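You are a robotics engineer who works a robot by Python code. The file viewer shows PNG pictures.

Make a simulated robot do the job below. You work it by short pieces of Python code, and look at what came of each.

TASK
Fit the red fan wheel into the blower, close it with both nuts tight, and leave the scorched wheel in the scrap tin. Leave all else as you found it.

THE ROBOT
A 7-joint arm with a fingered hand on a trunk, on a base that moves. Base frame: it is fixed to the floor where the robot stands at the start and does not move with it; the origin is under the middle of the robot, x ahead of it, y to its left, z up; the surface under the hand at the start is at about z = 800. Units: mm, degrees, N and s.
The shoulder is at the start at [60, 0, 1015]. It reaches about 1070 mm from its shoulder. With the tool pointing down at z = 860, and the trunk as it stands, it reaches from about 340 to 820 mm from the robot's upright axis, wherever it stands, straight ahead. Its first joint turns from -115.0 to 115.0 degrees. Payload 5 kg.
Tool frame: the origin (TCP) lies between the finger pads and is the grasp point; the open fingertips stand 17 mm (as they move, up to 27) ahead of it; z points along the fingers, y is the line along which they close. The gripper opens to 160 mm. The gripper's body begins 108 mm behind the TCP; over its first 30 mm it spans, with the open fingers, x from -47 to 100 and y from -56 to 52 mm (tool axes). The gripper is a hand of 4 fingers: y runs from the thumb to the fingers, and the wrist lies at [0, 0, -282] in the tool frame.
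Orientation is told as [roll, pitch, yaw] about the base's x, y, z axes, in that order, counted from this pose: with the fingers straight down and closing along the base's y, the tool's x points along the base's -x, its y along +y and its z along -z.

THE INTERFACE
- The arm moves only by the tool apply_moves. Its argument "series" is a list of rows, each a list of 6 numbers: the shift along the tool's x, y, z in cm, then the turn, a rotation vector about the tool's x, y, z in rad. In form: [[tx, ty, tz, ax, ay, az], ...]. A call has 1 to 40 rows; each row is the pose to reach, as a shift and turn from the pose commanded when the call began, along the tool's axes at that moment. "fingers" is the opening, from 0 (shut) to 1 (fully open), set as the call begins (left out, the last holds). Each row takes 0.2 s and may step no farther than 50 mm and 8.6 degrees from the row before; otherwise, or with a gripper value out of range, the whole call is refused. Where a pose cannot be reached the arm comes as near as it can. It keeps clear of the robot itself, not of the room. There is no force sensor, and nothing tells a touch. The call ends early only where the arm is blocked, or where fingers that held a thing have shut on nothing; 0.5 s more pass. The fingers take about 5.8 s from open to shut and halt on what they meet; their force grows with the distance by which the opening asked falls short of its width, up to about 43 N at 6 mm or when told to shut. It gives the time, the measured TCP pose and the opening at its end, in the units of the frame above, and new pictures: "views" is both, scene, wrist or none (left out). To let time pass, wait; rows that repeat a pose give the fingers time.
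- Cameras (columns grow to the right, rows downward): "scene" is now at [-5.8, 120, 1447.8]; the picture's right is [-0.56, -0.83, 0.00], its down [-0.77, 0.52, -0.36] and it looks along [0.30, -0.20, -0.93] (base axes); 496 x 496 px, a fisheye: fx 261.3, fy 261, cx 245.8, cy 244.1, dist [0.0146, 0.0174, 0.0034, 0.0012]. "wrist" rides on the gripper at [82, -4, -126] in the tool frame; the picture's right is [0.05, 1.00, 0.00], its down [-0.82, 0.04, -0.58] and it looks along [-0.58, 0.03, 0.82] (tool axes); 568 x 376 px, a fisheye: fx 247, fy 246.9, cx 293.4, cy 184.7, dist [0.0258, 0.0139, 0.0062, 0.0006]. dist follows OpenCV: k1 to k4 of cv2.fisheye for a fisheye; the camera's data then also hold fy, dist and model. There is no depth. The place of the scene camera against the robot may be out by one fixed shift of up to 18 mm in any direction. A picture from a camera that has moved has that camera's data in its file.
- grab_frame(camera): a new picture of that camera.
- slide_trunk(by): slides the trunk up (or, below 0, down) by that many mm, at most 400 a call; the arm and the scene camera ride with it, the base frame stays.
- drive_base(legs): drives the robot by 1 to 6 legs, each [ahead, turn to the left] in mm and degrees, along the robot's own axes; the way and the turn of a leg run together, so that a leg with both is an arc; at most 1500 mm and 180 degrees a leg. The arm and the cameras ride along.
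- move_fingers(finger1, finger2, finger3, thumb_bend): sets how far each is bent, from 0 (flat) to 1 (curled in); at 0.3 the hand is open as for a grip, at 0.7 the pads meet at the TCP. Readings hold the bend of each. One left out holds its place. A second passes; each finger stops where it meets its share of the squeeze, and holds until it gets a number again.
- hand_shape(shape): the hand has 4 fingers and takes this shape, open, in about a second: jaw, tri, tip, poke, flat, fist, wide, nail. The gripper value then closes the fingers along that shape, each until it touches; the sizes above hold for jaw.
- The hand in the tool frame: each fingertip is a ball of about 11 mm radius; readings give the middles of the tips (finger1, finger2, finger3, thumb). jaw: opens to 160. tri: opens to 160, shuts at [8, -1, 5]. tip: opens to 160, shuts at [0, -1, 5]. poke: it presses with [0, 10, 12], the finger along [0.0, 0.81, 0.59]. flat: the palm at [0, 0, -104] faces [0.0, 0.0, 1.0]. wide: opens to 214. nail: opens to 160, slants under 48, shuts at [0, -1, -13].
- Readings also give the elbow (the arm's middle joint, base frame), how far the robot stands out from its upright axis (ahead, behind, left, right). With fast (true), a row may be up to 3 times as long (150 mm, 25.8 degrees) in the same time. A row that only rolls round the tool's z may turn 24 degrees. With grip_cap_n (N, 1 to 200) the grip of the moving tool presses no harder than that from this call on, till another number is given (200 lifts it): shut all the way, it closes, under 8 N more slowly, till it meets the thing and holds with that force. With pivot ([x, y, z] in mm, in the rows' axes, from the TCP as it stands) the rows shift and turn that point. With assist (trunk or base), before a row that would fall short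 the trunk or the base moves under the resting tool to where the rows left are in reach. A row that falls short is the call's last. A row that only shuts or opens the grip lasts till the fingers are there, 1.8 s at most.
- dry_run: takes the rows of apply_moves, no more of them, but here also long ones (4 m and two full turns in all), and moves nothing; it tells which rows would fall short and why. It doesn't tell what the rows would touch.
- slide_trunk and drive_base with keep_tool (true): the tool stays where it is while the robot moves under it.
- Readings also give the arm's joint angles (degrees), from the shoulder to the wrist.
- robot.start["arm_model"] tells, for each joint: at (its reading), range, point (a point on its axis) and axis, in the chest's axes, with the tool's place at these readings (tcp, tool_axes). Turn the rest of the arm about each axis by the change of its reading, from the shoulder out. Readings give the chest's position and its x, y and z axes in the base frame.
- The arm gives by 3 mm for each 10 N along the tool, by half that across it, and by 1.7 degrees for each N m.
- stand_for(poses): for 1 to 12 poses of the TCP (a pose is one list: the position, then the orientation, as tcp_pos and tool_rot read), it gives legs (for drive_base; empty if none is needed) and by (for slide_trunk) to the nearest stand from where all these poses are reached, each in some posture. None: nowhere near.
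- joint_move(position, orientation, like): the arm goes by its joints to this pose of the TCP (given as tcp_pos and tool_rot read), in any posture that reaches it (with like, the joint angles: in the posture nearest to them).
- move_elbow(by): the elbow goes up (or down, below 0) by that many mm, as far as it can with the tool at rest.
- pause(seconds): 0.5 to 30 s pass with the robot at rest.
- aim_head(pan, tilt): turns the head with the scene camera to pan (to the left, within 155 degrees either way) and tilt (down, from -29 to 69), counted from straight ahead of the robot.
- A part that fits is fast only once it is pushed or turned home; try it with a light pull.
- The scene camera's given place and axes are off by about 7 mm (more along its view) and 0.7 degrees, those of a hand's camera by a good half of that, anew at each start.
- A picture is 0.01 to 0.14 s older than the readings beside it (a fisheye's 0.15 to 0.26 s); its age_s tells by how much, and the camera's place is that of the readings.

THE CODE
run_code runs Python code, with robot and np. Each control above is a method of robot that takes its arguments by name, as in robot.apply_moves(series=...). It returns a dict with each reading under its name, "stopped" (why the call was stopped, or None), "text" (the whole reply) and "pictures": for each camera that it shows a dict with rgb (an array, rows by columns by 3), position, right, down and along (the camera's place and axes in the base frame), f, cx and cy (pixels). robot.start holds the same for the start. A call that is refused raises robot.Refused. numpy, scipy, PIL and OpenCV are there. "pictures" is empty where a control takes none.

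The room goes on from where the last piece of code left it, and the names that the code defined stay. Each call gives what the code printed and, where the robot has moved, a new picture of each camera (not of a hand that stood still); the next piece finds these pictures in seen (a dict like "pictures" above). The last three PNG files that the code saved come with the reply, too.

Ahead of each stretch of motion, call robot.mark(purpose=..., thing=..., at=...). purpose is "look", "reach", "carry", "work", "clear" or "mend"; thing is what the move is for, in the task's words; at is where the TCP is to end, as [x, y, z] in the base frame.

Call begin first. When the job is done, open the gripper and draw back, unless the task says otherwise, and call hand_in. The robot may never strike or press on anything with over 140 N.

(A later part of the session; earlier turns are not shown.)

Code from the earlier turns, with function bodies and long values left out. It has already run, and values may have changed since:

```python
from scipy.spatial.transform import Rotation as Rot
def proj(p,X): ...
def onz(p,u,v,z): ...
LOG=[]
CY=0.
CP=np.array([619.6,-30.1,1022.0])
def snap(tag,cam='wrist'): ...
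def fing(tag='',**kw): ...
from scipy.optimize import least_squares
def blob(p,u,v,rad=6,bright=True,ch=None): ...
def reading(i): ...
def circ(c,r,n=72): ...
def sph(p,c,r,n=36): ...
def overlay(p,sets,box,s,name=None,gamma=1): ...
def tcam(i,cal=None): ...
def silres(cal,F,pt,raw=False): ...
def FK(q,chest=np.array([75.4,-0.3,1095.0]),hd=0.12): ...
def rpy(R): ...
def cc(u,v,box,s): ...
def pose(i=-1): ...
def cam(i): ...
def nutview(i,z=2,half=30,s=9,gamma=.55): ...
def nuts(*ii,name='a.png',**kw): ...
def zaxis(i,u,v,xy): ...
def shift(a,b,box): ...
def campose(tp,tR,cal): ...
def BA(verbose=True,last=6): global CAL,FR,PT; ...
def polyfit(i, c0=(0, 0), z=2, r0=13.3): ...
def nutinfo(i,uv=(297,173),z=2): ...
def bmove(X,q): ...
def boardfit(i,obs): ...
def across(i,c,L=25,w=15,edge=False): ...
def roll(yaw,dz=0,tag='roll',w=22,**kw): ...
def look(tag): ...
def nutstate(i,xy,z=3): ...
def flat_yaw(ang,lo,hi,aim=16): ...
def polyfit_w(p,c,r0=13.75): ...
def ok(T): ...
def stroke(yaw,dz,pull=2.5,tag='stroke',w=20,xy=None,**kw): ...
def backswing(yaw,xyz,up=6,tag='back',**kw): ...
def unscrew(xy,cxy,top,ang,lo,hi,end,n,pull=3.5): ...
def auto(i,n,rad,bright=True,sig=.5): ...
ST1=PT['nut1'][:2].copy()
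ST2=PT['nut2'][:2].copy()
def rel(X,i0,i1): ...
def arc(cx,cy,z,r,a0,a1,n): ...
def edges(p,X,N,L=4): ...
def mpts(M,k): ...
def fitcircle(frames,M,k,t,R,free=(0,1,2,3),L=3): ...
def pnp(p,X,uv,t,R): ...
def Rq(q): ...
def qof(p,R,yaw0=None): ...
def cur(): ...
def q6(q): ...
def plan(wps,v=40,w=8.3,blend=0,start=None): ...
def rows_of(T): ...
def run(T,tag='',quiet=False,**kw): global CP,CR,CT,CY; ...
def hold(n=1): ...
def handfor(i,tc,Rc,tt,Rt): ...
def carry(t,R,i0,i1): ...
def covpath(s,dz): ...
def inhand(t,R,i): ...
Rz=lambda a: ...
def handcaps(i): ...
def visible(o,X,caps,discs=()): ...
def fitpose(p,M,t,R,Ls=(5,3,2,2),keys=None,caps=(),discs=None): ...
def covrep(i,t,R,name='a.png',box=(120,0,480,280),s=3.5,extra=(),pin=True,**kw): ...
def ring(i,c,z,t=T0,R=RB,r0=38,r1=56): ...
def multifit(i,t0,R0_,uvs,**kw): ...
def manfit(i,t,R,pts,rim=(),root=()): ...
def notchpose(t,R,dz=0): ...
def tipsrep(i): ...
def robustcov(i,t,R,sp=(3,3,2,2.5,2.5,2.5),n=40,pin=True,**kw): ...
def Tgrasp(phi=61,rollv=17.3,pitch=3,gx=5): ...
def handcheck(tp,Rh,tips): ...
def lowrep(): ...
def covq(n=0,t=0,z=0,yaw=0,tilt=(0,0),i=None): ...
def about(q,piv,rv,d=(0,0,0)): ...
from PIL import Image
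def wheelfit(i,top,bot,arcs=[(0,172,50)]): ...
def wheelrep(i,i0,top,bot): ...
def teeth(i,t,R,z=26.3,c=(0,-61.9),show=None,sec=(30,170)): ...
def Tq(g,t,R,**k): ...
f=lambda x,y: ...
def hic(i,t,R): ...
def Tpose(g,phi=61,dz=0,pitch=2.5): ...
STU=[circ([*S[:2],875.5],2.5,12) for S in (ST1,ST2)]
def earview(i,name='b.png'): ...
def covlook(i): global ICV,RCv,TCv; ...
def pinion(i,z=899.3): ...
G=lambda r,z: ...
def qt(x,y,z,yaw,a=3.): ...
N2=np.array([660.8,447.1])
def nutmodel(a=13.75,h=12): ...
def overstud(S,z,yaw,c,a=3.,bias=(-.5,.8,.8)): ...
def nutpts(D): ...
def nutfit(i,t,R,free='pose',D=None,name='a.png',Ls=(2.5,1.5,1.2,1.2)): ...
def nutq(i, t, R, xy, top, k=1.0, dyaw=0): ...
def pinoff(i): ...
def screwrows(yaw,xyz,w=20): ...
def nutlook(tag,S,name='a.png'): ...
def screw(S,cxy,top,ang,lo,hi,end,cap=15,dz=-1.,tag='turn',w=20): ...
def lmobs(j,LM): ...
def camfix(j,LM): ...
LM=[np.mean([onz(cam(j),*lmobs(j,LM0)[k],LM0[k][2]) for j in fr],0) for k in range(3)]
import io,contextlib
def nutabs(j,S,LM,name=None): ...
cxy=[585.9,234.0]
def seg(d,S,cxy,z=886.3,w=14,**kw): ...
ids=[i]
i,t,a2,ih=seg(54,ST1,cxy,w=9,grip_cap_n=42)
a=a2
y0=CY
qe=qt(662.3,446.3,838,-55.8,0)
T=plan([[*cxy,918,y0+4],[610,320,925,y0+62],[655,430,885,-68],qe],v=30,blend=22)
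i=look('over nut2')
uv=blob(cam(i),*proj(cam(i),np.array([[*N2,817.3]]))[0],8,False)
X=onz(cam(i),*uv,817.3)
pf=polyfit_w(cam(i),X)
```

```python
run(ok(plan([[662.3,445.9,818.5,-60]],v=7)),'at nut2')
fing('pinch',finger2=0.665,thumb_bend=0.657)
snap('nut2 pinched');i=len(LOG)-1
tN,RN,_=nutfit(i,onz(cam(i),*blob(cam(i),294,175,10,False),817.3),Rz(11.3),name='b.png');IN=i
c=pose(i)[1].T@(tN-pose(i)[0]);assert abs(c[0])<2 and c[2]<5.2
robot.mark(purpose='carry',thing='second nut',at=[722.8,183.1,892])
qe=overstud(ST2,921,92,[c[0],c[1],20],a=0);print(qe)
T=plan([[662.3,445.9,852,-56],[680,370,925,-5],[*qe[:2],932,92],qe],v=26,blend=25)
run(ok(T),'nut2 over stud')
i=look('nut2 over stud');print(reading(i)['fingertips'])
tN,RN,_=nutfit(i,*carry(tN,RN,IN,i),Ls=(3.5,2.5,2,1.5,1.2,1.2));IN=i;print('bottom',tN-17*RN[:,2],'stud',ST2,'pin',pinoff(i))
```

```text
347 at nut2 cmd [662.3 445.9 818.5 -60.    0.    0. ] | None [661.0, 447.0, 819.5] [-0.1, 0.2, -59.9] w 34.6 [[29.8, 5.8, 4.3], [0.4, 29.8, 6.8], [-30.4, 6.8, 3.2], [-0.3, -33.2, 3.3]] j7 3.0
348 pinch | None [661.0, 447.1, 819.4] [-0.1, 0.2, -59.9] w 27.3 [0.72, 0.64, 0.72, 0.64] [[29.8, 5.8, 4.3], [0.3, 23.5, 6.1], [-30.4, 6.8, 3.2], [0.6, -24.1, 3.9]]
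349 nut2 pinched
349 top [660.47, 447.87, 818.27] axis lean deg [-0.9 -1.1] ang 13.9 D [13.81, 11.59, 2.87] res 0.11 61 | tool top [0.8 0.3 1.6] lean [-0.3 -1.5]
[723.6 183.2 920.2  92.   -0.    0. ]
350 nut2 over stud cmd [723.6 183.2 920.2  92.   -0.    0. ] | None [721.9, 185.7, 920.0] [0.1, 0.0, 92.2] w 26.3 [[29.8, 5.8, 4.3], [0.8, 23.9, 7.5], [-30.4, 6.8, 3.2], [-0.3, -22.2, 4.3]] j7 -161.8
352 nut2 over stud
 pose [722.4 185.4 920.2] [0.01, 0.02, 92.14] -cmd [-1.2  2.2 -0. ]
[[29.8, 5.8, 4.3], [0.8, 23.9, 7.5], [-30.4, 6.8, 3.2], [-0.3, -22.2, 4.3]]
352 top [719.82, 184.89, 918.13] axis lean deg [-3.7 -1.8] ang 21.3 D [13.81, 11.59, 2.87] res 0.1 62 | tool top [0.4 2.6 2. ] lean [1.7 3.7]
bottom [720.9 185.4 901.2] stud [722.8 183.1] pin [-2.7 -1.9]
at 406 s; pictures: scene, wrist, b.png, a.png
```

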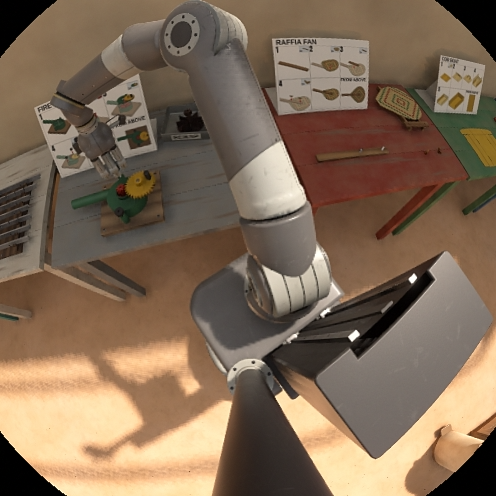

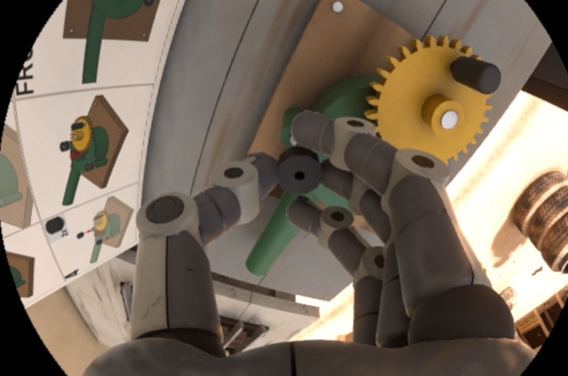

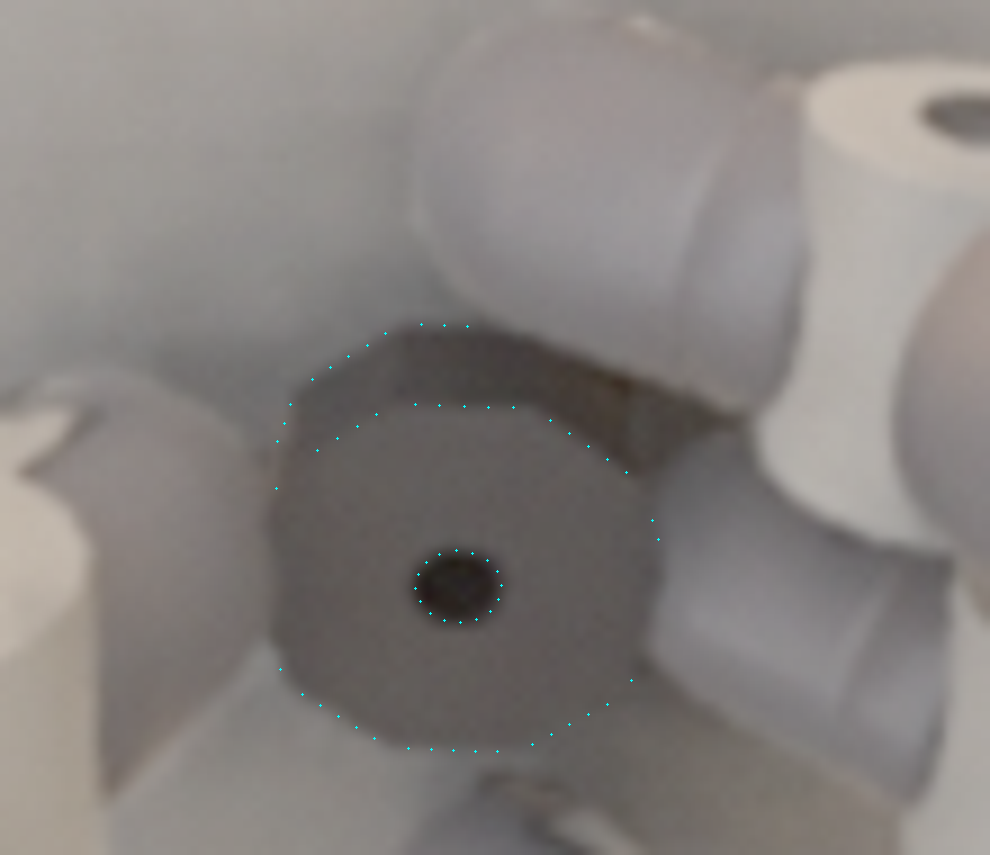

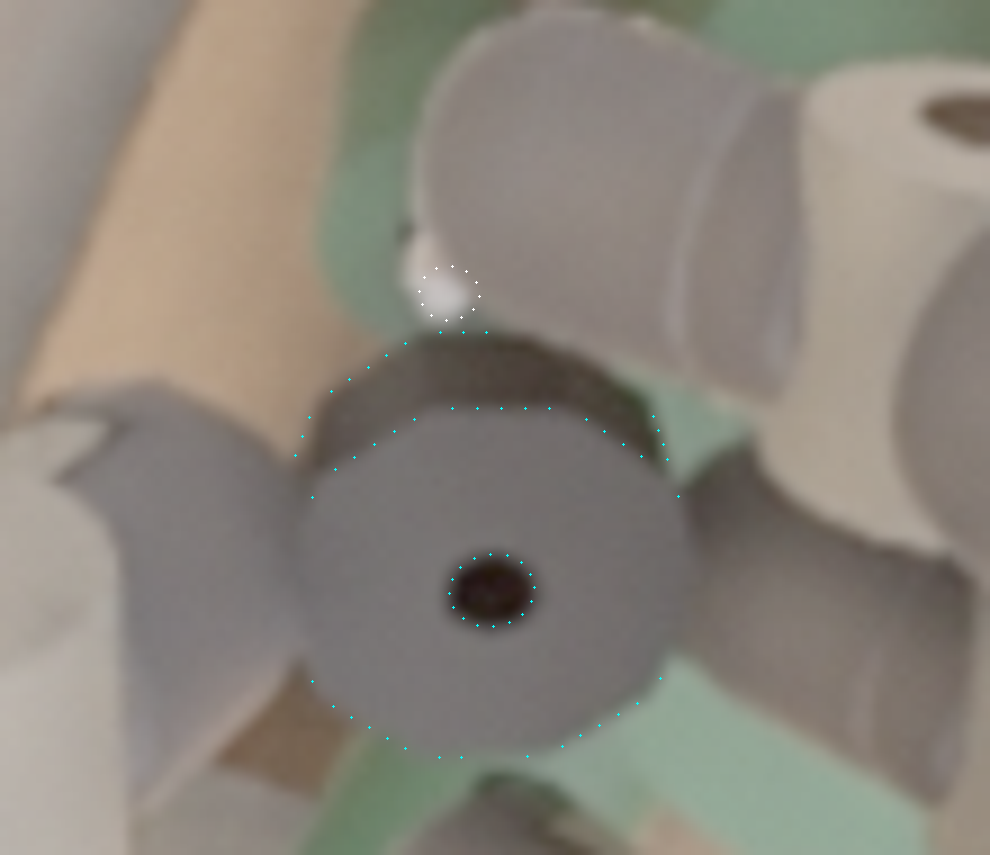

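```python
S2=ST2[:2]+[.3,0]
Rdeb=Rot.from_rotvec([-.9,.3,0],degrees=True).as_matrix()@RN;print(np.degrees(Rdeb[:2,2]))
q=nutq(IN,tN,Rdeb,S2+[.3,.5],891.2,1.,dyaw=-2);print(q)
run(ok(plan([q+[0,0,6,0,0,0],q],v=7,blend=2)),'nut2 on tip')
i=look('nut2 on tip');print(reading(i)['fingertips'])
tN,RN,_=nutfit(i,*carry(tN,RN,IN,i));IN=i
LMF=[onz(cam(352),*blob(cam(352),449,119.5,12),911.2),onz(cam(352),*blob(cam(352),337.5,7.5,7),820)];print(LMF)
def headoff(j): return onz(cam(j),*blob(cam(j),*proj(cam(j),LMF[0][None])[0],15),911.2)[:2]-LMF[0][:2]
print('bottom',tN-17*RN[:,2],'head',headoff(i))
```

```text
[-3.4 -0.9]
[727.3 181.9 893.1  90.   -0.8   3.4]
353 nut2 on tip cmd [727.3 181.9 893.1  90.   -0.8   3.4] | None [724.6, 183.6, 894.9] [3.4, 0.8, 90.3] w 26.3 [[29.8, 5.8, 4.3], [0.8, 23.9, 7.5], [-30.4, 6.8, 3.2], [-0.3, -22.2, 4.3]] j7 -162.7
355 nut2 on tip
 pose [726.3 183.3 894.1] [3.42, 0.8, 90.34] -cmd [-1.   1.4  1. ]
[[29.8, 5.8, 4.3], [0.8, 23.9, 7.5], [-30.4, 6.8, 3.2], [-0.3, -22.2, 4.3]]
355 top [723.51, 182.96, 892.04] axis lean deg [ 0.2 -1.3] ang 18.8 D [13.81, 11.59, 2.87] res 0.1 58 | tool top [0.3 2.6 2.2] lean [2.1 3.2]
[array([629. , 138.1, 911.2]), array([696.6,  77.5, 820. ])]
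bottom [723.5 183.3 875. ] head [-0.2 -0. ]
at 408 s; pictures: scene, wrist, a.png
```

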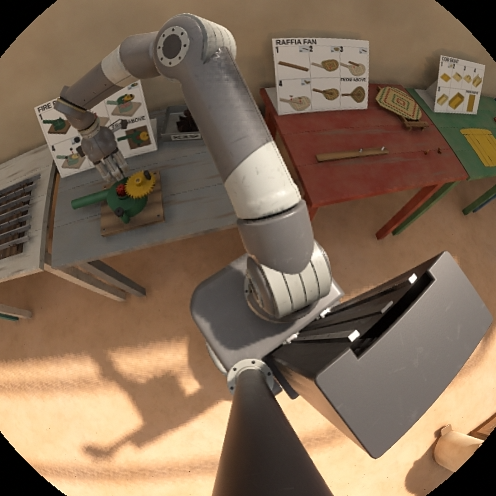

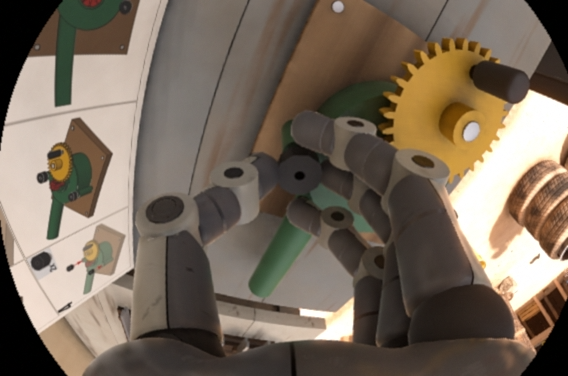

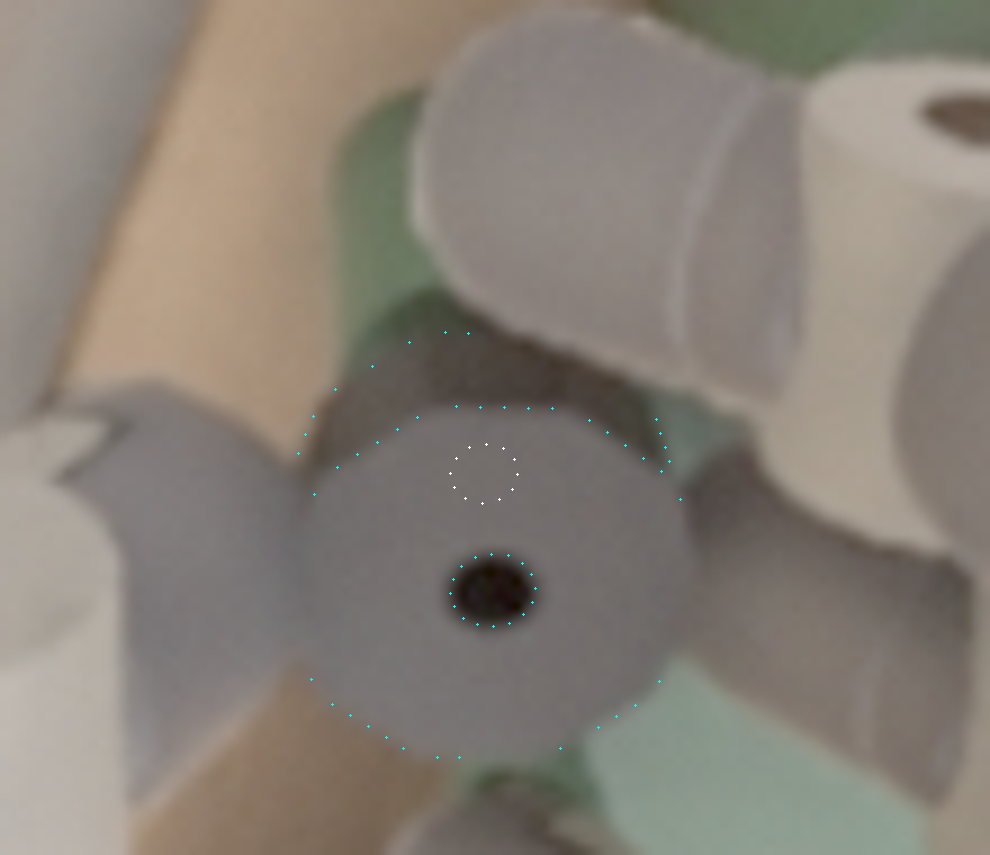

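```python
q=cur()
run(ok(plan([q+[-.6,.1,-1,0,0,0],q+[-.7,.1,-5.6,0,0,0]],v=1.6,blend=.5)),'nut2 on stud')
i=look('nut2 on stud');print(reading(i)['fingertips'])
tN,RN,_=nutfit(i,*carry(tN,RN,IN,i));IN=i
print('bottom',tN-17*RN[:,2],'head',headoff(i),zaxis(i,*proj(cam(i),tN[None])[0],ST2))
```

```text
356 nut2 on stud cmd [726.6 182.  887.5  90.   -0.8   3.4] | None [725.2, 183.8, 889.2] [3.4, 0.8, 90.3] w 26.3 [[29.8, 5.8, 4.3], [0.2, 24.4, 6.9], [-30.4, 6.8, 3.2], [0.0, -21.1, 3.2]] j7 -162.2
358 nut2 on stud
 pose [725.7 183.5 889.4] [3.39, 0.8, 90.34] -cmd [-0.9  1.5  1.9]
[[29.8, 5.8, 4.3], [0.0, 24.2, 7.1], [-30.4, 6.8, 3.2], [0.0, -21.1, 3.2]]
358 top [722.66, 182.93, 888.88] axis lean deg [-0.9 -1. ] ang 19.4 D [13.81, 11.59, 2.87] res 0.15 62 | tool top [0.6 3.  0.7] lean [1.8 4.3]
bottom [722.9 183.2 871.9] head [-0.6  0. ] (array([722.6, 183.1, 888.6]), array([-0.2, -0. ]))
at 410 s; pictures: scene, wrist, a.png
```

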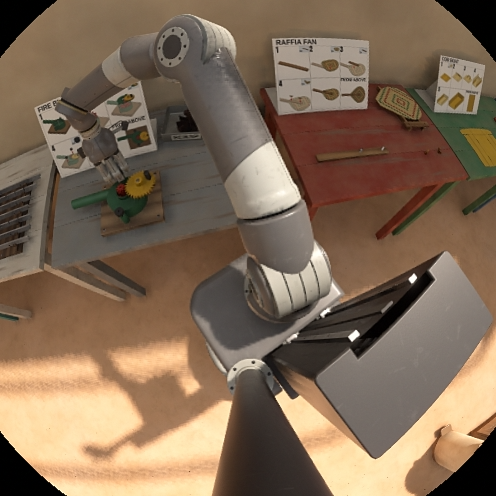

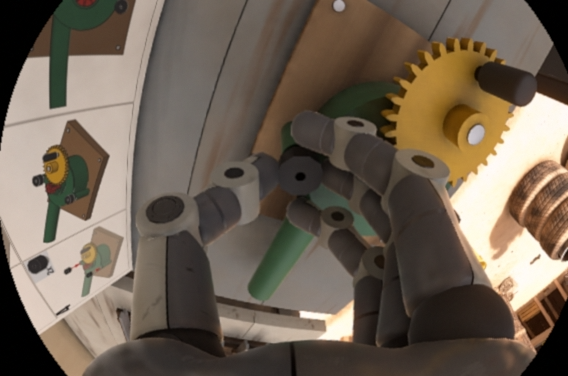

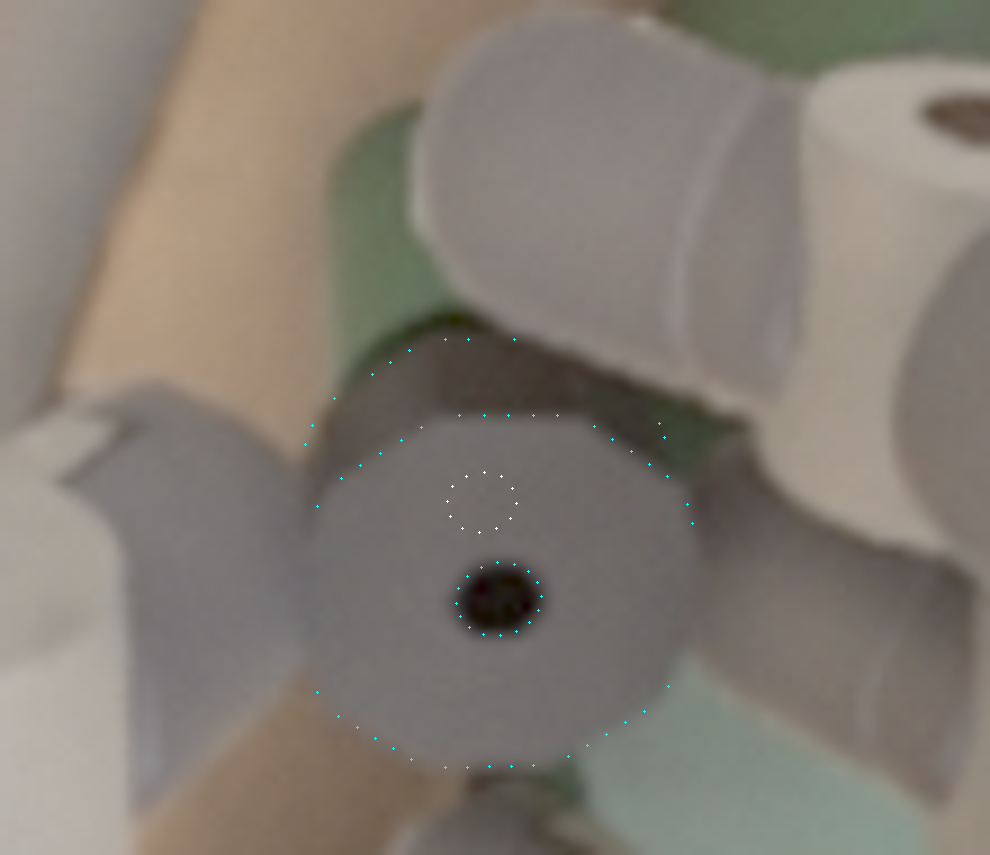

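```python
cxy=np.array([723.6,182.0])
def ecc(T,e=2.2):
    T=T.copy();az=np.radians(T[:,3]+90);T[:,0]=cxy[0]-e*np.cos(az);T[:,1]=cxy[1]-e*np.sin(az);return T
robot.mark(purpose='work',thing='second nut',at=[722.8,183.1,888])
T=screwrows(-258,[*cxy,886.3]);T[:2,2]=[887.3,887.1];T[2:,2]=np.linspace(887.1,886.3,len(T)-2);T=ecc(T,2.4)
run(ok(T),'screw')
i,t,a=nutlook('n2 turn1',ST2)
def camfix2(j):
    uv=np.array([blob(cam(j),*proj(cam(j),X[None])[0],r) for X,r in zip(LMF,(15,9))]);okk=(uv[:,1]>6)[:,None]*1.
    s=least_squares(lambda d:np.r_[((proj(cam(j),np.array(LMF)+d)-uv)*okk).ravel(),.5*d],np.zeros(3));return s.x,np.abs(s.fun).max()
def top2(j):
    uv=blob(cam(j),298,176,11,False);d,e=camfix2(j);X=zaxis(j,*uv,ST2[:2]+d[:2])[0]-d;print(j,'camerr',d,round(e,2),'top by axis',round(X[2],2),'raw',round(zaxis(j,*uv,ST2)[0][2],2));return X[2]
for j in (60,65,71,77,83,358,i): top2(j)
```

```text
359 screw cmd [ 725.9  182.5  886.3 -258.     0.     0. ] | None [724.4, 183.7, 887.8] [0.2, 0.0, 102.0] w 27.1 [[29.8, 5.8, 4.3], [-0.9, 23.6, 8.1], [-30.4, 6.8, 3.2], [0.4, -22.5, 3.6]] j7 155.7
361 n2 turn1
 pose [725.3 182.7 887.9] [0.25, 0.21, 102.23] -cmd [-0.7  0.2  1.6]
361 top [723.62, 182.08, 889.04] axis lean deg [0. 0.] ang 1.4 D [13.81, 11.59, 2.87] res 0.2 69 | tool top [ 0.3  1.7 -1.2] lean [0.2 0.2]
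  top by axis 887.1 in-hand ang -7.2 [[29.8, 5.8, 4.3], [-0.9, 23.6, 8.1], [-30.4, 6.8, 3.2], [0.4, -22.5, 3.6]]
60 camerr [-1.  -1.7 -0.6] 1.48 top by axis 887.77 raw 885.65
65 camerr [-0.3 -0.   0.5] 0.26 top by axis 884.74 raw 885.34
71 camerr [-0.3 -0.1  0.8] 0.38 top by axis 885.7 raw 886.42
77 camerr [-1.   0.3  1.2] 0.59 top by axis 886.51 raw 888.4
83 camerr [-0.7 -0.3  0.9] 0.44 top by axis 887.28 raw 887.92
358 camerr [-0.2 -0.1  0.2] 0.12 top by axis 888.37 raw 888.61
361 camerr [ 0.1 -0.5  0.2] 0.26 top by axis 887.68 raw 887.07
at 415 s; pictures: scene, wrist, a.png
```

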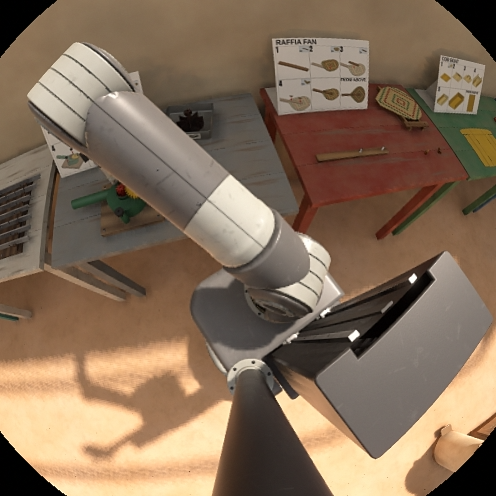

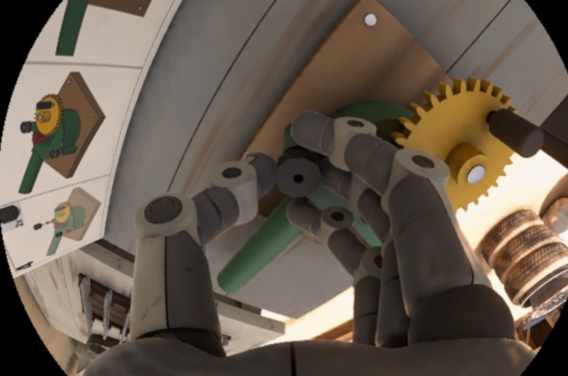

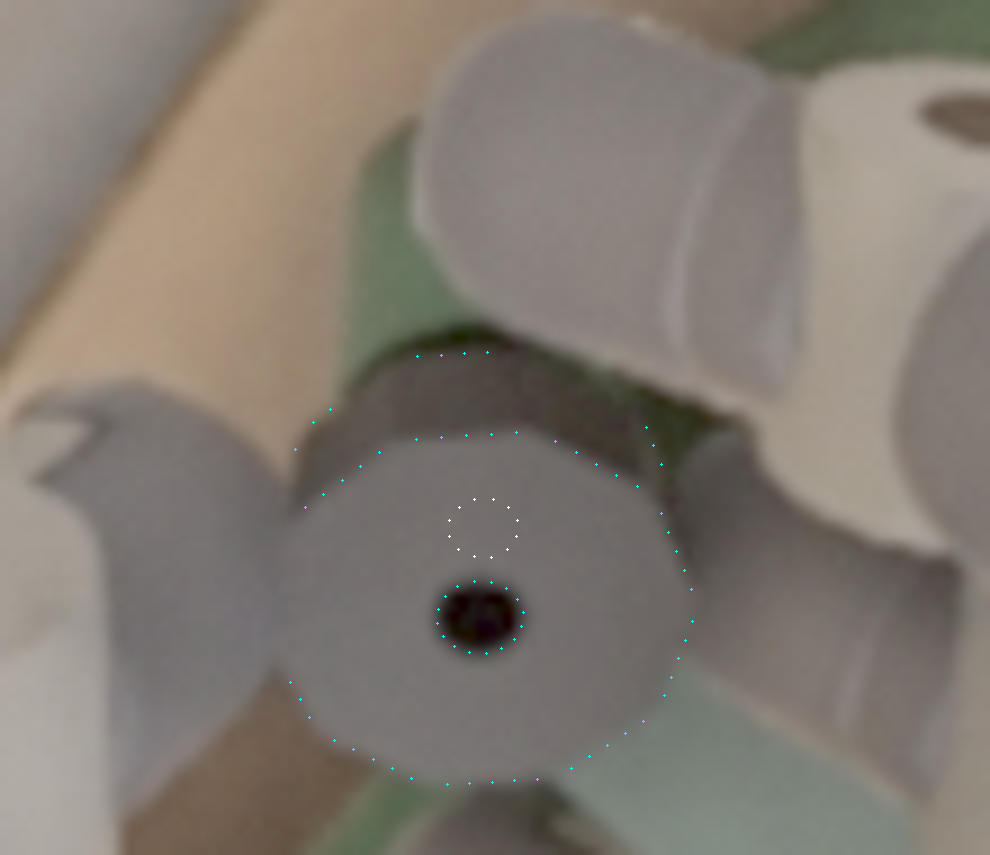

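```python
def screw2(ang,top,end=-258,cap=15,lo=57,hi=92):
    fing('open',finger2=0.612,thumb_bend=0.61)
    y=flat_yaw(ang,lo,hi,1);s=ecc(np.array([[0,0,max(886.5,top),y,0,0]]),1.)[0]
    backswing(y,s[:3],up=5,grip_cap_n=cap)
    fing('pinch',finger2=0.675,thumb_bend=0.657)
    if end is not None:
        run(ok(ecc(plan([[*CP[:2],886.3,end]],w=20),1.5)),'screw')
        return nutlook('n2 turn',ST2)
robot.mark(purpose='work',thing='second nut',at=[722.8,183.1,887.5])
hs=[888.37,887.68]
for k in range(3):
    i,t,a=screw2(a,887-k);hs.append(top2(i))
    if hs[-1]>888.4-.55*(k+2) or np.hypot(*(t[:2]-ST2[:2]))>2.5: break
print(hs)
```

```text
362 open | None [724.3, 183.9, 887.8] [0.2, 0.2, 102.2] w 31.7 [0.72, 0.62, 0.72, 0.61] [[29.8, 5.8, 4.3], [0.3, 24.9, 8.8], [-30.4, 6.8, 3.2], [-0.4, -29.7, 2.1]]
363 back cmd [724.6 181.7 887.   74.    0.    0. ] | None [724.1, 183.2, 888.3] [0.0, -0.1, 74.2] w 32.3 [[29.8, 5.8, 4.3], [-0.4, 28.9, 5.8], [-30.4, 6.8, 3.2], [0.2, -29.8, 4.4]] j7 -142.9
364 pinch | None [724.8, 181.4, 888.4] [0.1, 0.0, 73.9] w 26.9 [0.72, 0.63, 0.72, 0.66] [[29.8, 5.8, 4.3], [-0.4, 24.4, 8.3], [-30.4, 6.8, 3.2], [-0.1, -23.5, 5.2]]
365 screw cmd [ 725.1  182.3  886.3 -258.     0.     0. ] | None [724.4, 182.0, 887.6] [0.1, -0.2, 101.9] w 27.4 [[29.8, 5.8, 4.3], [0.1, 22.5, 8.4], [-30.4, 6.8, 3.2], [0.1, -24.1, 4.6]] j7 155.7
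367 n2 turn
 pose [724.5 182.6 887.8] [0.18, -0.16, 101.93] -cmd [-0.6  0.3  1.5]
367 top [723.07, 183.24, 888.04] axis lean deg [0. 0.] ang 34.6 D [13.81, 11.59, 2.87] res 0.19 67 | tool top [-0.9  1.3 -0.2] lean [-0.2  0.2]
  top by axis 888.0 in-hand ang -4.7 [[29.8, 5.8, 4.3], [0.1, 22.5, 8.4], [-30.4, 6.8, 3.2], [-0.2, -23.1, 4.0]]
367 camerr [-0.4  0.6  0. ] 0.31 top by axis 886.87 raw 887.96
368 open | None [722.7, 184.0, 888.4] [0.2, -0.3, 102.0] w 31.8 [0.72, 0.6, 0.72, 0.61] [[29.8, 5.8, 4.3], [0.5, 27.8, 9.1], [-30.4, 6.8, 3.2], [0.6, -30.2, 2.8]]
369 back cmd [724.6 181.7 886.5  72.    0.    0. ] | None [723.5, 183.0, 887.0] [0.2, 0.0, 72.4] w 32.8 [[29.8, 5.8, 4.3], [-0.5, 29.0, 6.9], [-30.4, 6.8, 3.2], [-0.2, -31.1, 4.3]] j7 -140.8
370 pinch | None [723.6, 182.8, 887.0] [0.1, 0.1, 72.2] w 27.1 [0.72, 0.63, 0.72, 0.65] [[29.8, 5.8, 4.3], [-0.3, 22.9, 8.4], [-30.4, 6.8, 3.2], [-0.5, -22.5, 4.7]]
371 screw cmd [ 725.1  182.3  886.3 -258.     0.     0. ] | None [725.1, 179.7, 888.2] [-0.1, 0.4, 101.8] w 27.1 [[29.8, 5.8, 4.3], [0.6, 23.9, 7.8], [-30.4, 6.8, 3.2], [-0.2, -23.3, 5.0]] j7 155.8
373 n2 turn
 pose [725.8 180.  887.9] [0.03, 0.42, 101.79] -cmd [ 0.8 -2.3  1.6]
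373 top [723.22, 182.5, 887.46] axis lean deg [0. 0.] ang 9.2 D [13.81, 11.59, 2.87] res 0.11 70 | tool top [-3.   2.   0.4] lean [0.4 0. ]
  top by axis 886.2 in-hand ang -15.4 [[29.8, 5.8, 4.3], [0.6, 23.9, 7.8], [-30.4, 6.8, 3.2], [0.3, -23.6, 4.3]]
373 camerr [-0.3  0.1  0.2] 0.2 top by axis 885.74 raw 886.2
374 open | None [724.3, 183.8, 887.5] [0.1, 0.2, 102.1] w 32.8 [0.72, 0.62, 0.72, 0.61] [[29.8, 5.8, 4.3], [0.2, 24.8, 9.1], [-30.4, 6.8, 3.2], [0.4, -31.6, 4.5]]
375 back cmd [724.6 181.9 886.5  82.    0.    0. ] | None [724.5, 183.3, 887.5] [0.0, -0.1, 82.4] w 32.6 [[29.8, 5.8, 4.3], [0.5, 27.8, 5.5], [-30.4, 6.8, 3.2], [0.4, -31.6, 4.5]] j7 -150.4
376 pinch | None [724.0, 183.9, 888.0] [0.1, -0.1, 82.1] w 27.1 [0.72, 0.63, 0.72, 0.65] [[29.8, 5.8, 4.3], [-0.5, 23.6, 7.7], [-30.4, 6.8, 3.2], [-0.3, -23.5, 3.9]]
377 screw cmd [ 725.1  182.3  886.3 -258.     0.     0. ] | None [724.6, 182.6, 887.8] [0.2, 0.2, 101.7] w 27.8 [[29.8, 5.8, 4.3], [-0.5, 23.6, 7.7], [-30.4, 6.8, 3.2], [0.3, -24.5, 4.2]] j7 155.9
379 n2 turn
 pose [724.8 182.7 887.8] [0.08, 0.23, 102.02] -cmd [-0.3  0.4  1.5]
379 top [723.53, 182.34, 886.44] axis lean deg [0. 0.] ang 35.2 D [13.81, 11.59, 2.87] res 0.19 72 | tool top [0.1 1.3 1.4] lean [0.2 0.1]
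  top by axis 884.8 in-hand ang -5.2 [[29.8, 5.8, 4.3], [-0.5, 23.6, 7.7], [-30.4, 6.8, 3.2], [0.3, -24.5, 4.2]]
379 camerr [ 0.1  0.2 -0.3] 0.24 top by axis 884.85 raw 884.83
[888.37, 887.68, np.float64(886.869920141574), np.float64(885.7437339786161), np.float64(884.8463727634361)]
at 448 s; pictures: scene, wrist, a.png
```

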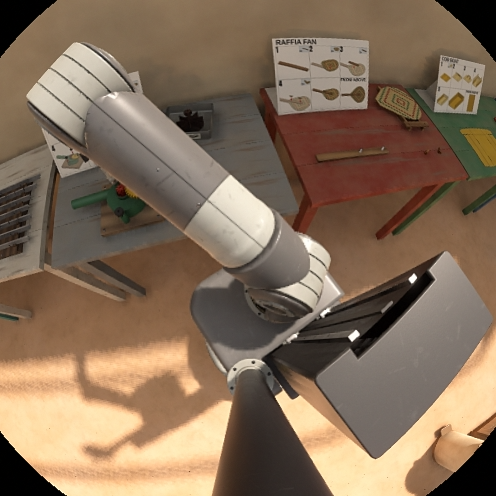

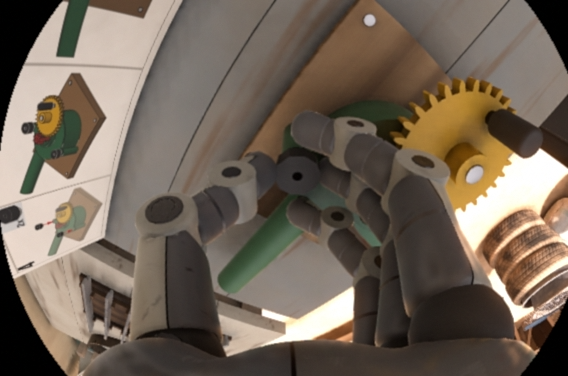

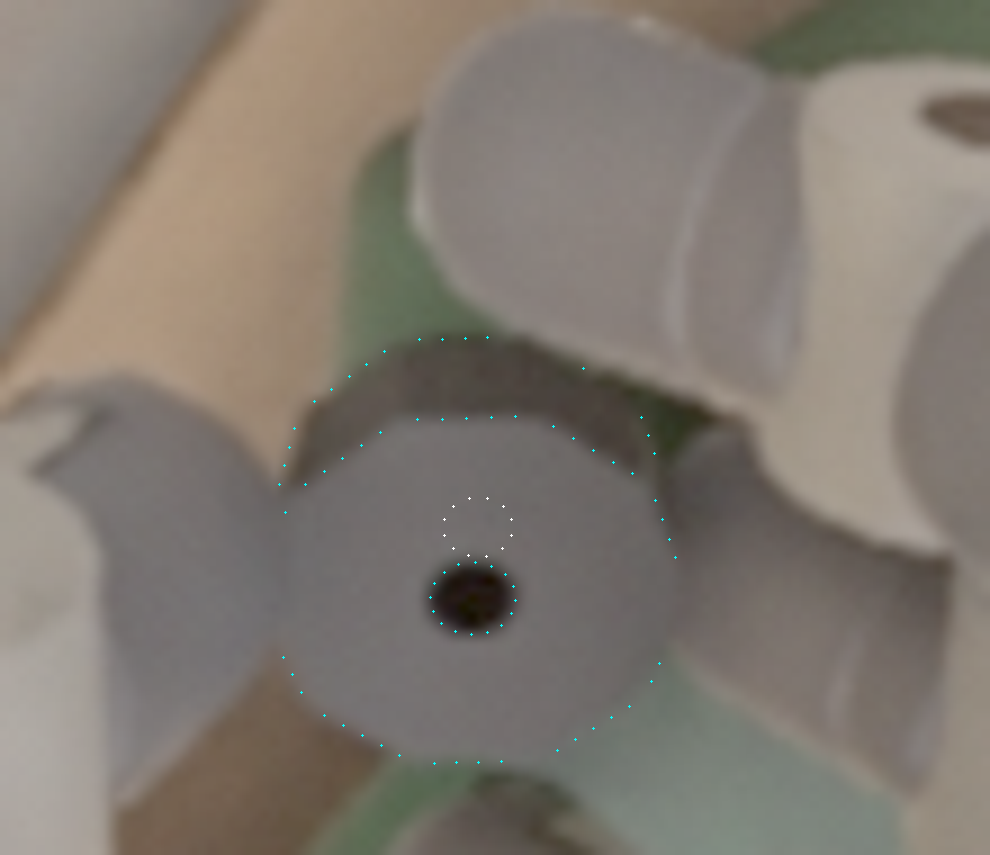

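```python
robot.mark(purpose='work',thing='second nut',at=[722.8,183.1,887])
screw2(a,884,end=None,cap=24)
def seg2(d,w=14,**kw):
    run(ok(ecc(plan([[*CP[:2],886.2,CY-d]],w=w),1.)),'tighten',**kw)
    with contextlib.redirect_stdout(io.StringIO()): i,t,a=nutlook('tighten',ST2)
    P,R_=pose(i);ih=(rpy(R_)[2]-a+18)%36-18
    print('   ',i,'nut ang',round(a,1),'in hand',round(ih,1),'top',t,'in tool',R_.T@(t-P),'hand-cmd',P-CP);return i,t,a,ih
i,t,a,ih=seg2(200,w=17,grip_cap_n=28);ids=[i]
i,t,a2,ih=seg2(54,w=9,grip_cap_n=40);ids.append(i);print('moved (mod 36)',round((a-a2+5)%36-5,1));a=a2
Image.fromarray(np.hstack([overlay(cam(j),[],(262,135,332,205),6,None,gamma=.5) for j in ids])).save('b.png')
```

```text
380 open | None [723.1, 183.0, 889.0] [0.2, 0.2, 102.0] w 33.6 [0.72, 0.61, 0.72, 0.61] [[29.8, 5.8, 4.3], [-0.1, 27.8, 9.0], [-30.4, 6.8, 3.2], [0.0, -32.2, 4.6]]
381 back cmd [724.6 181.7 886.5  72.    0.    0. ] | None [723.5, 183.8, 885.8] [0.0, 0.1, 72.2] w 33.2 [[29.8, 5.8, 4.3], [-0.2, 27.9, 7.7], [-30.4, 6.8, 3.2], [0.7, -30.8, 3.9]] j7 -140.6
382 pinch | None [723.8, 183.8, 886.3] [0.0, 0.0, 72.1] w 26.8 [0.72, 0.63, 0.72, 0.66] [[29.8, 5.8, 4.3], [-0.2, 23.6, 8.3], [-30.4, 6.8, 3.2], [-0.3, -23.3, 4.8]]
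383 tighten cmd [ 722.8  182.6  886.2 -128.     0.     0. ] | None [723.0, 184.0, 886.1] [0.2, 0.2, -127.9] w 28.7 [[29.8, 5.8, 4.3], [0.2, 22.2, 7.8], [-30.4, 6.8, 3.2], [0.0, -24.9, 5.5]] j7 42.7
    385 nut ang 28.1 in hand -11.8 top [723.3 182.7 883.7] in tool [-1.4  1.3  3.9] hand-cmd [0.3 2.  1.4]
386 tighten cmd [ 723.6  183.   886.2 -182.     0.     0. ] | None [721.1, 181.2, 885.3] [0.0, 0.0, 177.7] w 30.1 [[29.8, 5.8, 4.3], [0.1, 21.9, 7.5], [-30.4, 6.8, 3.2], [-0.4, -26.9, 2.6]] j7 89.9
    388 nut ang 14.7 in hand -16.9 top [722.8 183.3 884.7] in tool [1.  0.3 1.9] hand-cmd [-1.8  0.6  0.4]
moved (mod 36) 13.4
at 461 s; pictures: scene, wrist, a.png, b.png
```

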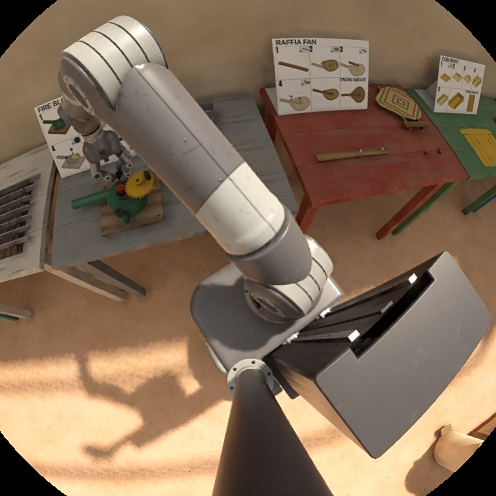

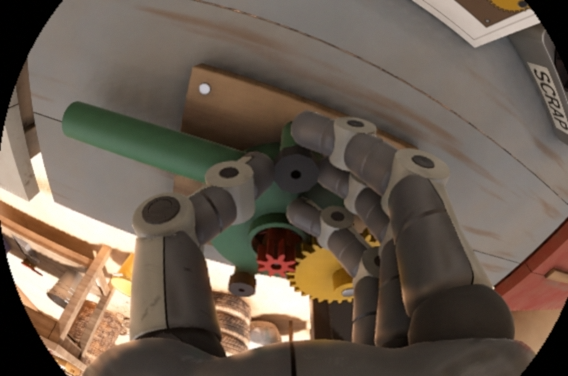

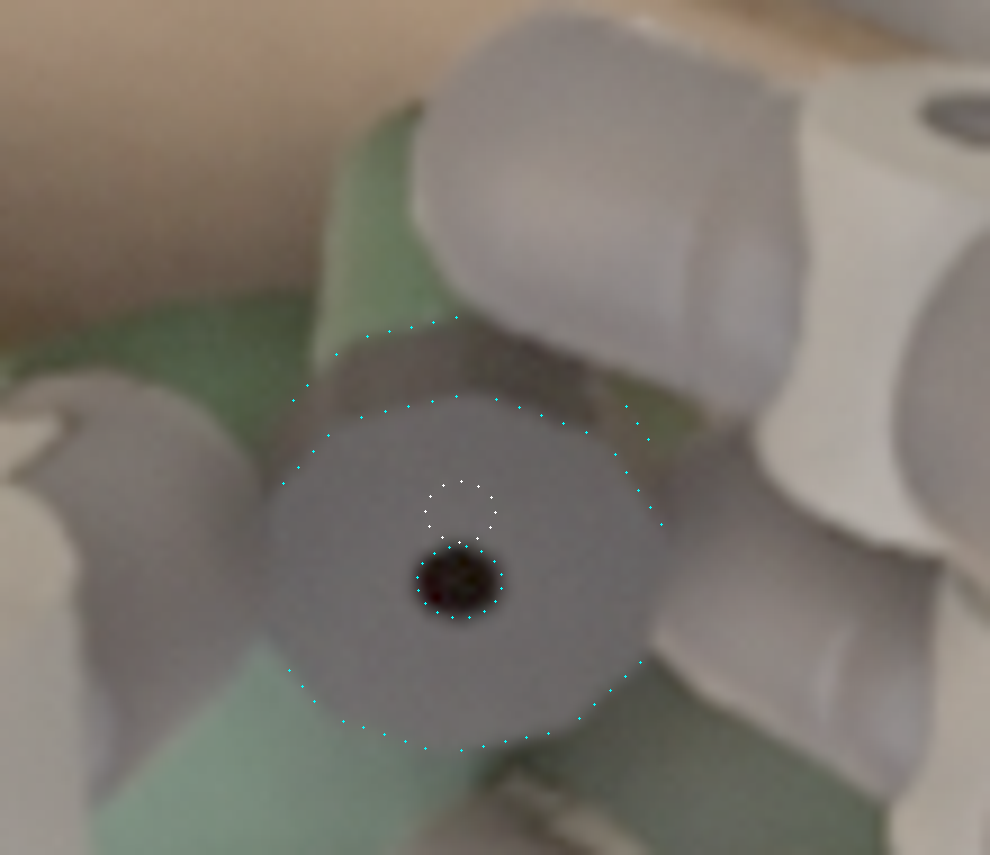

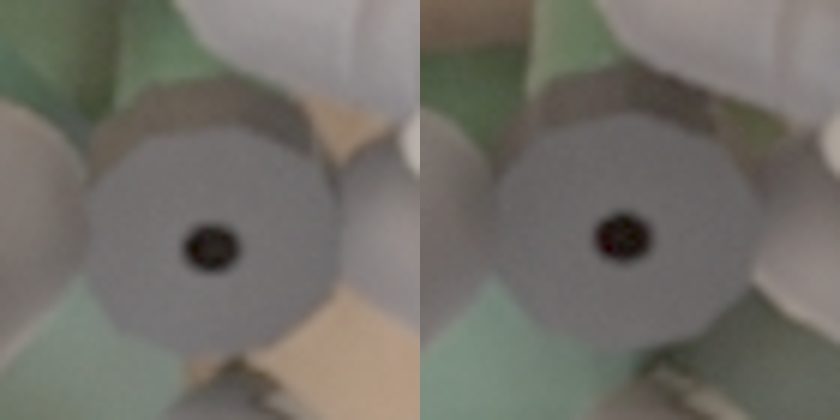

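```python
ids=[i];still=0
for d in (25,25,25):
    i,t,a2,ih=seg2(d,w=8,grip_cap_n=42);ids.append(i)
    mv=(a-a2+5)%36-5;a=a2;print('   moved',round(mv,1),reading(i)['fingertips'])
    still=still+1 if mv<2 else 0
    if still==2: break
Image.fromarray(np.hstack([overlay(cam(j),[],(262,135,332,205),6,None,gamma=.5) for j in ids])).save('b.png')
```

```text
389 tighten cmd [ 724.1  182.9  886.2 -207.     0.     0. ] | None [723.8, 182.8, 887.2] [0.1, -0.1, 153.2] w 27.7 [[29.8, 5.8, 4.3], [0.2, 22.9, 8.6], [-30.4, 6.8, 3.2], [-0.1, -24.6, 4.2]] j7 112.1
    391 nut ang 15.2 in hand -6.0 top [722.9 182.3 885.1] in tool [0.1 0.9 1.8] hand-cmd [-0.8  0.3  0.7]
   moved -0.5 [[29.8, 5.8, 4.3], [0.2, 22.9, 8.6], [-30.4, 6.8, 3.2], [-0.1, -24.6, 4.2]]
392 tighten cmd [ 724.4  182.6  886.2 -232.     0.     0. ] | None [724.9, 180.4, 888.5] [0.3, 0.1, 128.0] w 28.2 [[29.8, 5.8, 4.3], [0.2, 21.8, 7.9], [-30.4, 6.8, 3.2], [-0.1, -24.6, 4.2]] j7 133.2
    394 nut ang 16.3 in hand 3.6 top [722.6 183.  885.3] in tool [-2.8  0.2  2.6] hand-cmd [ 0.1 -1.8  1.7]
   moved -1.2 [[29.8, 5.8, 4.3], [0.2, 21.8, 7.9], [-30.4, 6.8, 3.2], [-0.1, -24.6, 4.2]]
at 465 s; pictures: scene, wrist, a.png, b.png
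```

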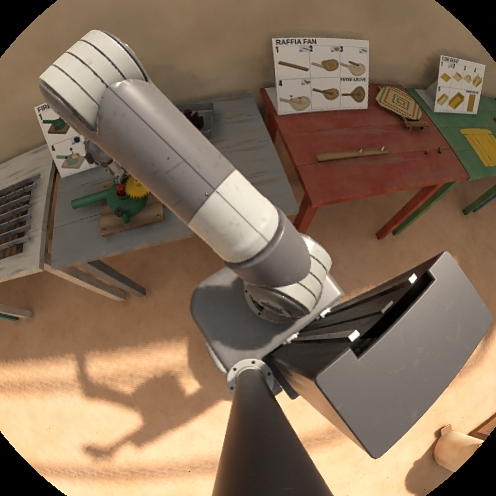

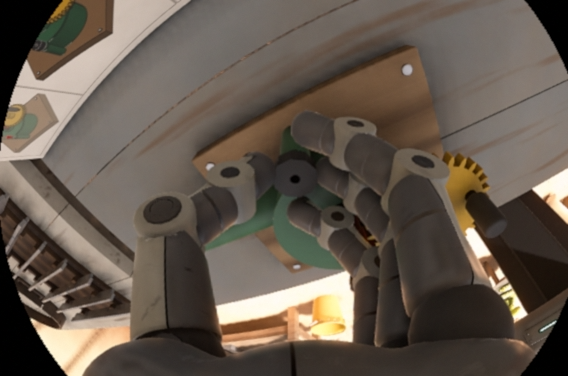

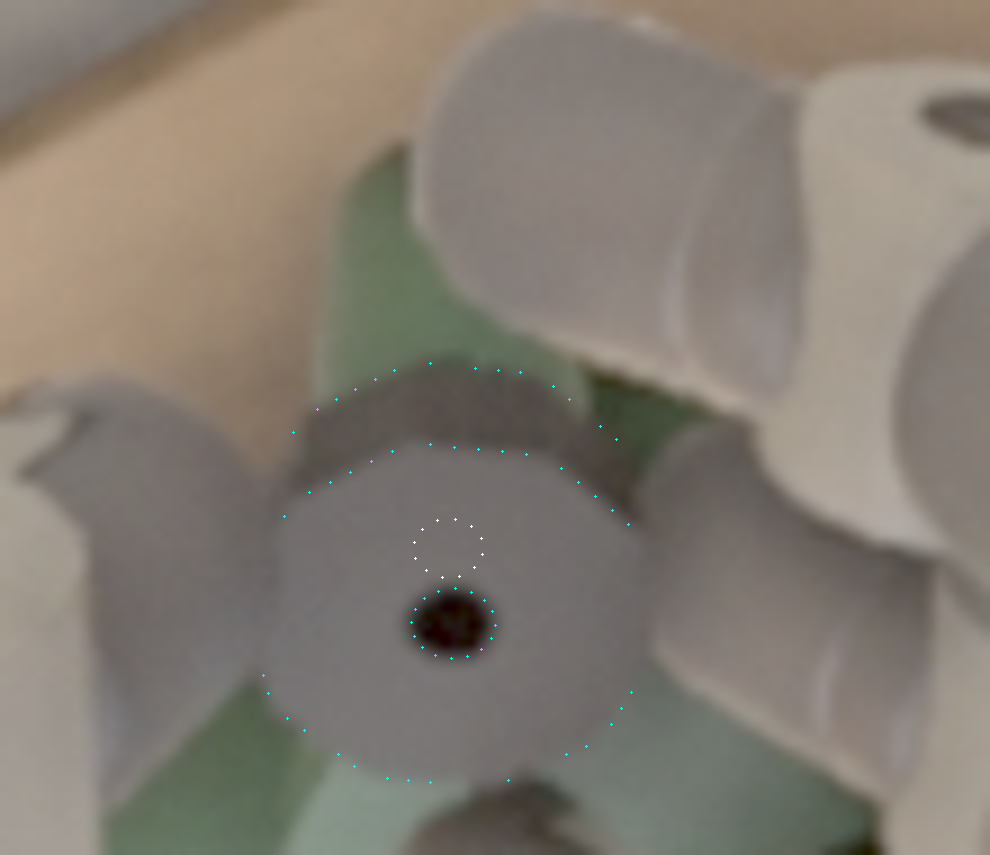

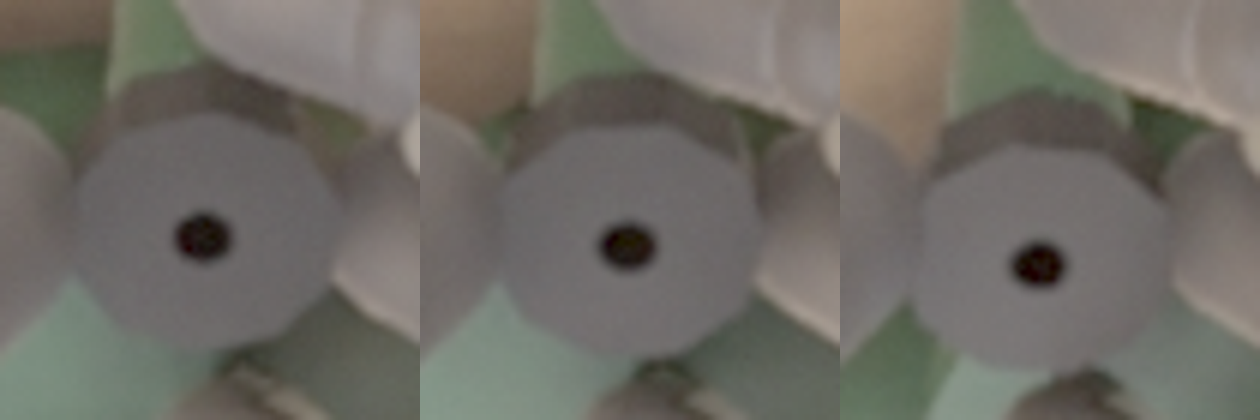

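```python
A2=a
q=cur();q[2]+=3;run(ok(plan([q],v=2)),'light pull',grip_cap_n=20)
robot.mark(purpose='clear',thing='second nut',at=[600,60,1020])
fing('open',finger2=0.603,thumb_bend=0.603)
run(ok(plan([[724.3,182.4,898.5,-241]],v=7,w=5)),'up')
i=look('above far, done')
def top3(j):
    uv=blob(cam(j),*proj(cam(j),np.array([[*ST2[:2],884.5]]))[0],9,False)
    L=[LMF[1],LM[2]];o=np.array([blob(cam(j),*proj(cam(j),X[None])[0],9) for X in L])
    d=onz(cam(j),*o[0],820)-L[0];print(j,'screw off',d,'top raw',zaxis(j,*uv,ST2)[0][2].round(2),'corrected',zaxis(j,*uv,ST2[:2]+d[:2])[0][2].round(2))
    X=zaxis(j,*uv,ST2)[0];nutfit(j,X,Rz(polyfit_w(cam(j),X)[3]),'up',name=None)
for j in (60,i): top3(j)
Image.fromarray(np.vstack([overlay(cam(j),[STU[1]],(180,30,530,260),2.6,None,gamma=.7) for j in (60,i)])).save('a.png')
```

```text
395 light pull cmd [ 724.4  182.6  889.2 -232.     0.     0. ] | None [724.0, 180.2, 888.6] [0.3, -0.1, 128.0] w 27.9 [[29.8, 5.8, 4.3], [0.2, 21.8, 7.9], [-30.4, 6.8, 3.2], [0.5, -24.8, 3.9]] j7 133.2
396 open | None [722.9, 184.0, 890.2] [0.1, -0.3, 128.2] w 35.1 [0.72, 0.6, 0.72, 0.59] [[29.8, 5.8, 4.3], [0.4, 29.2, 6.3], [-30.4, 6.8, 3.2], [0.0, -33.9, 4.2]]
397 up cmd [ 724.3  182.4  898.5 -241.     0.     0. ] | None [723.8, 182.6, 898.7] [0.1, 0.1, 119.1] w 34.3 [[29.8, 5.8, 4.3], [0.4, 29.2, 6.3], [-30.4, 6.8, 3.2], [0.5, -34.4, 3.1]] j7 140.9
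399 above far, done
 pose [724.  183.6 900.4] [0.05, 0.09, 119.14] -cmd [-0.3  1.2  1.9]
60 screw off [-0.4 -0.2  0. ] top raw 884.13 corrected 884.13
60 top [722.9, 183.15, 884.13] axis lean deg [0. 0.] ang 33.1 D [13.81, 11.59, 2.87] res 0.19 81 | tool top [-0.9  0.2 14.8] lean [-0.  -0.1]
399 screw off [-0.5 -0.4  0. ] top raw 884.87 corrected 884.98
399 top [723.3, 182.85, 885.63] axis lean deg [0. 0.] ang 16.1 D [13.81, 11.59, 2.87] res 0.21 71 | tool top [ 0.3  0.9 14.8] lean [0.1 0.1]
at 468 s; pictures: scene, wrist, a.png
```

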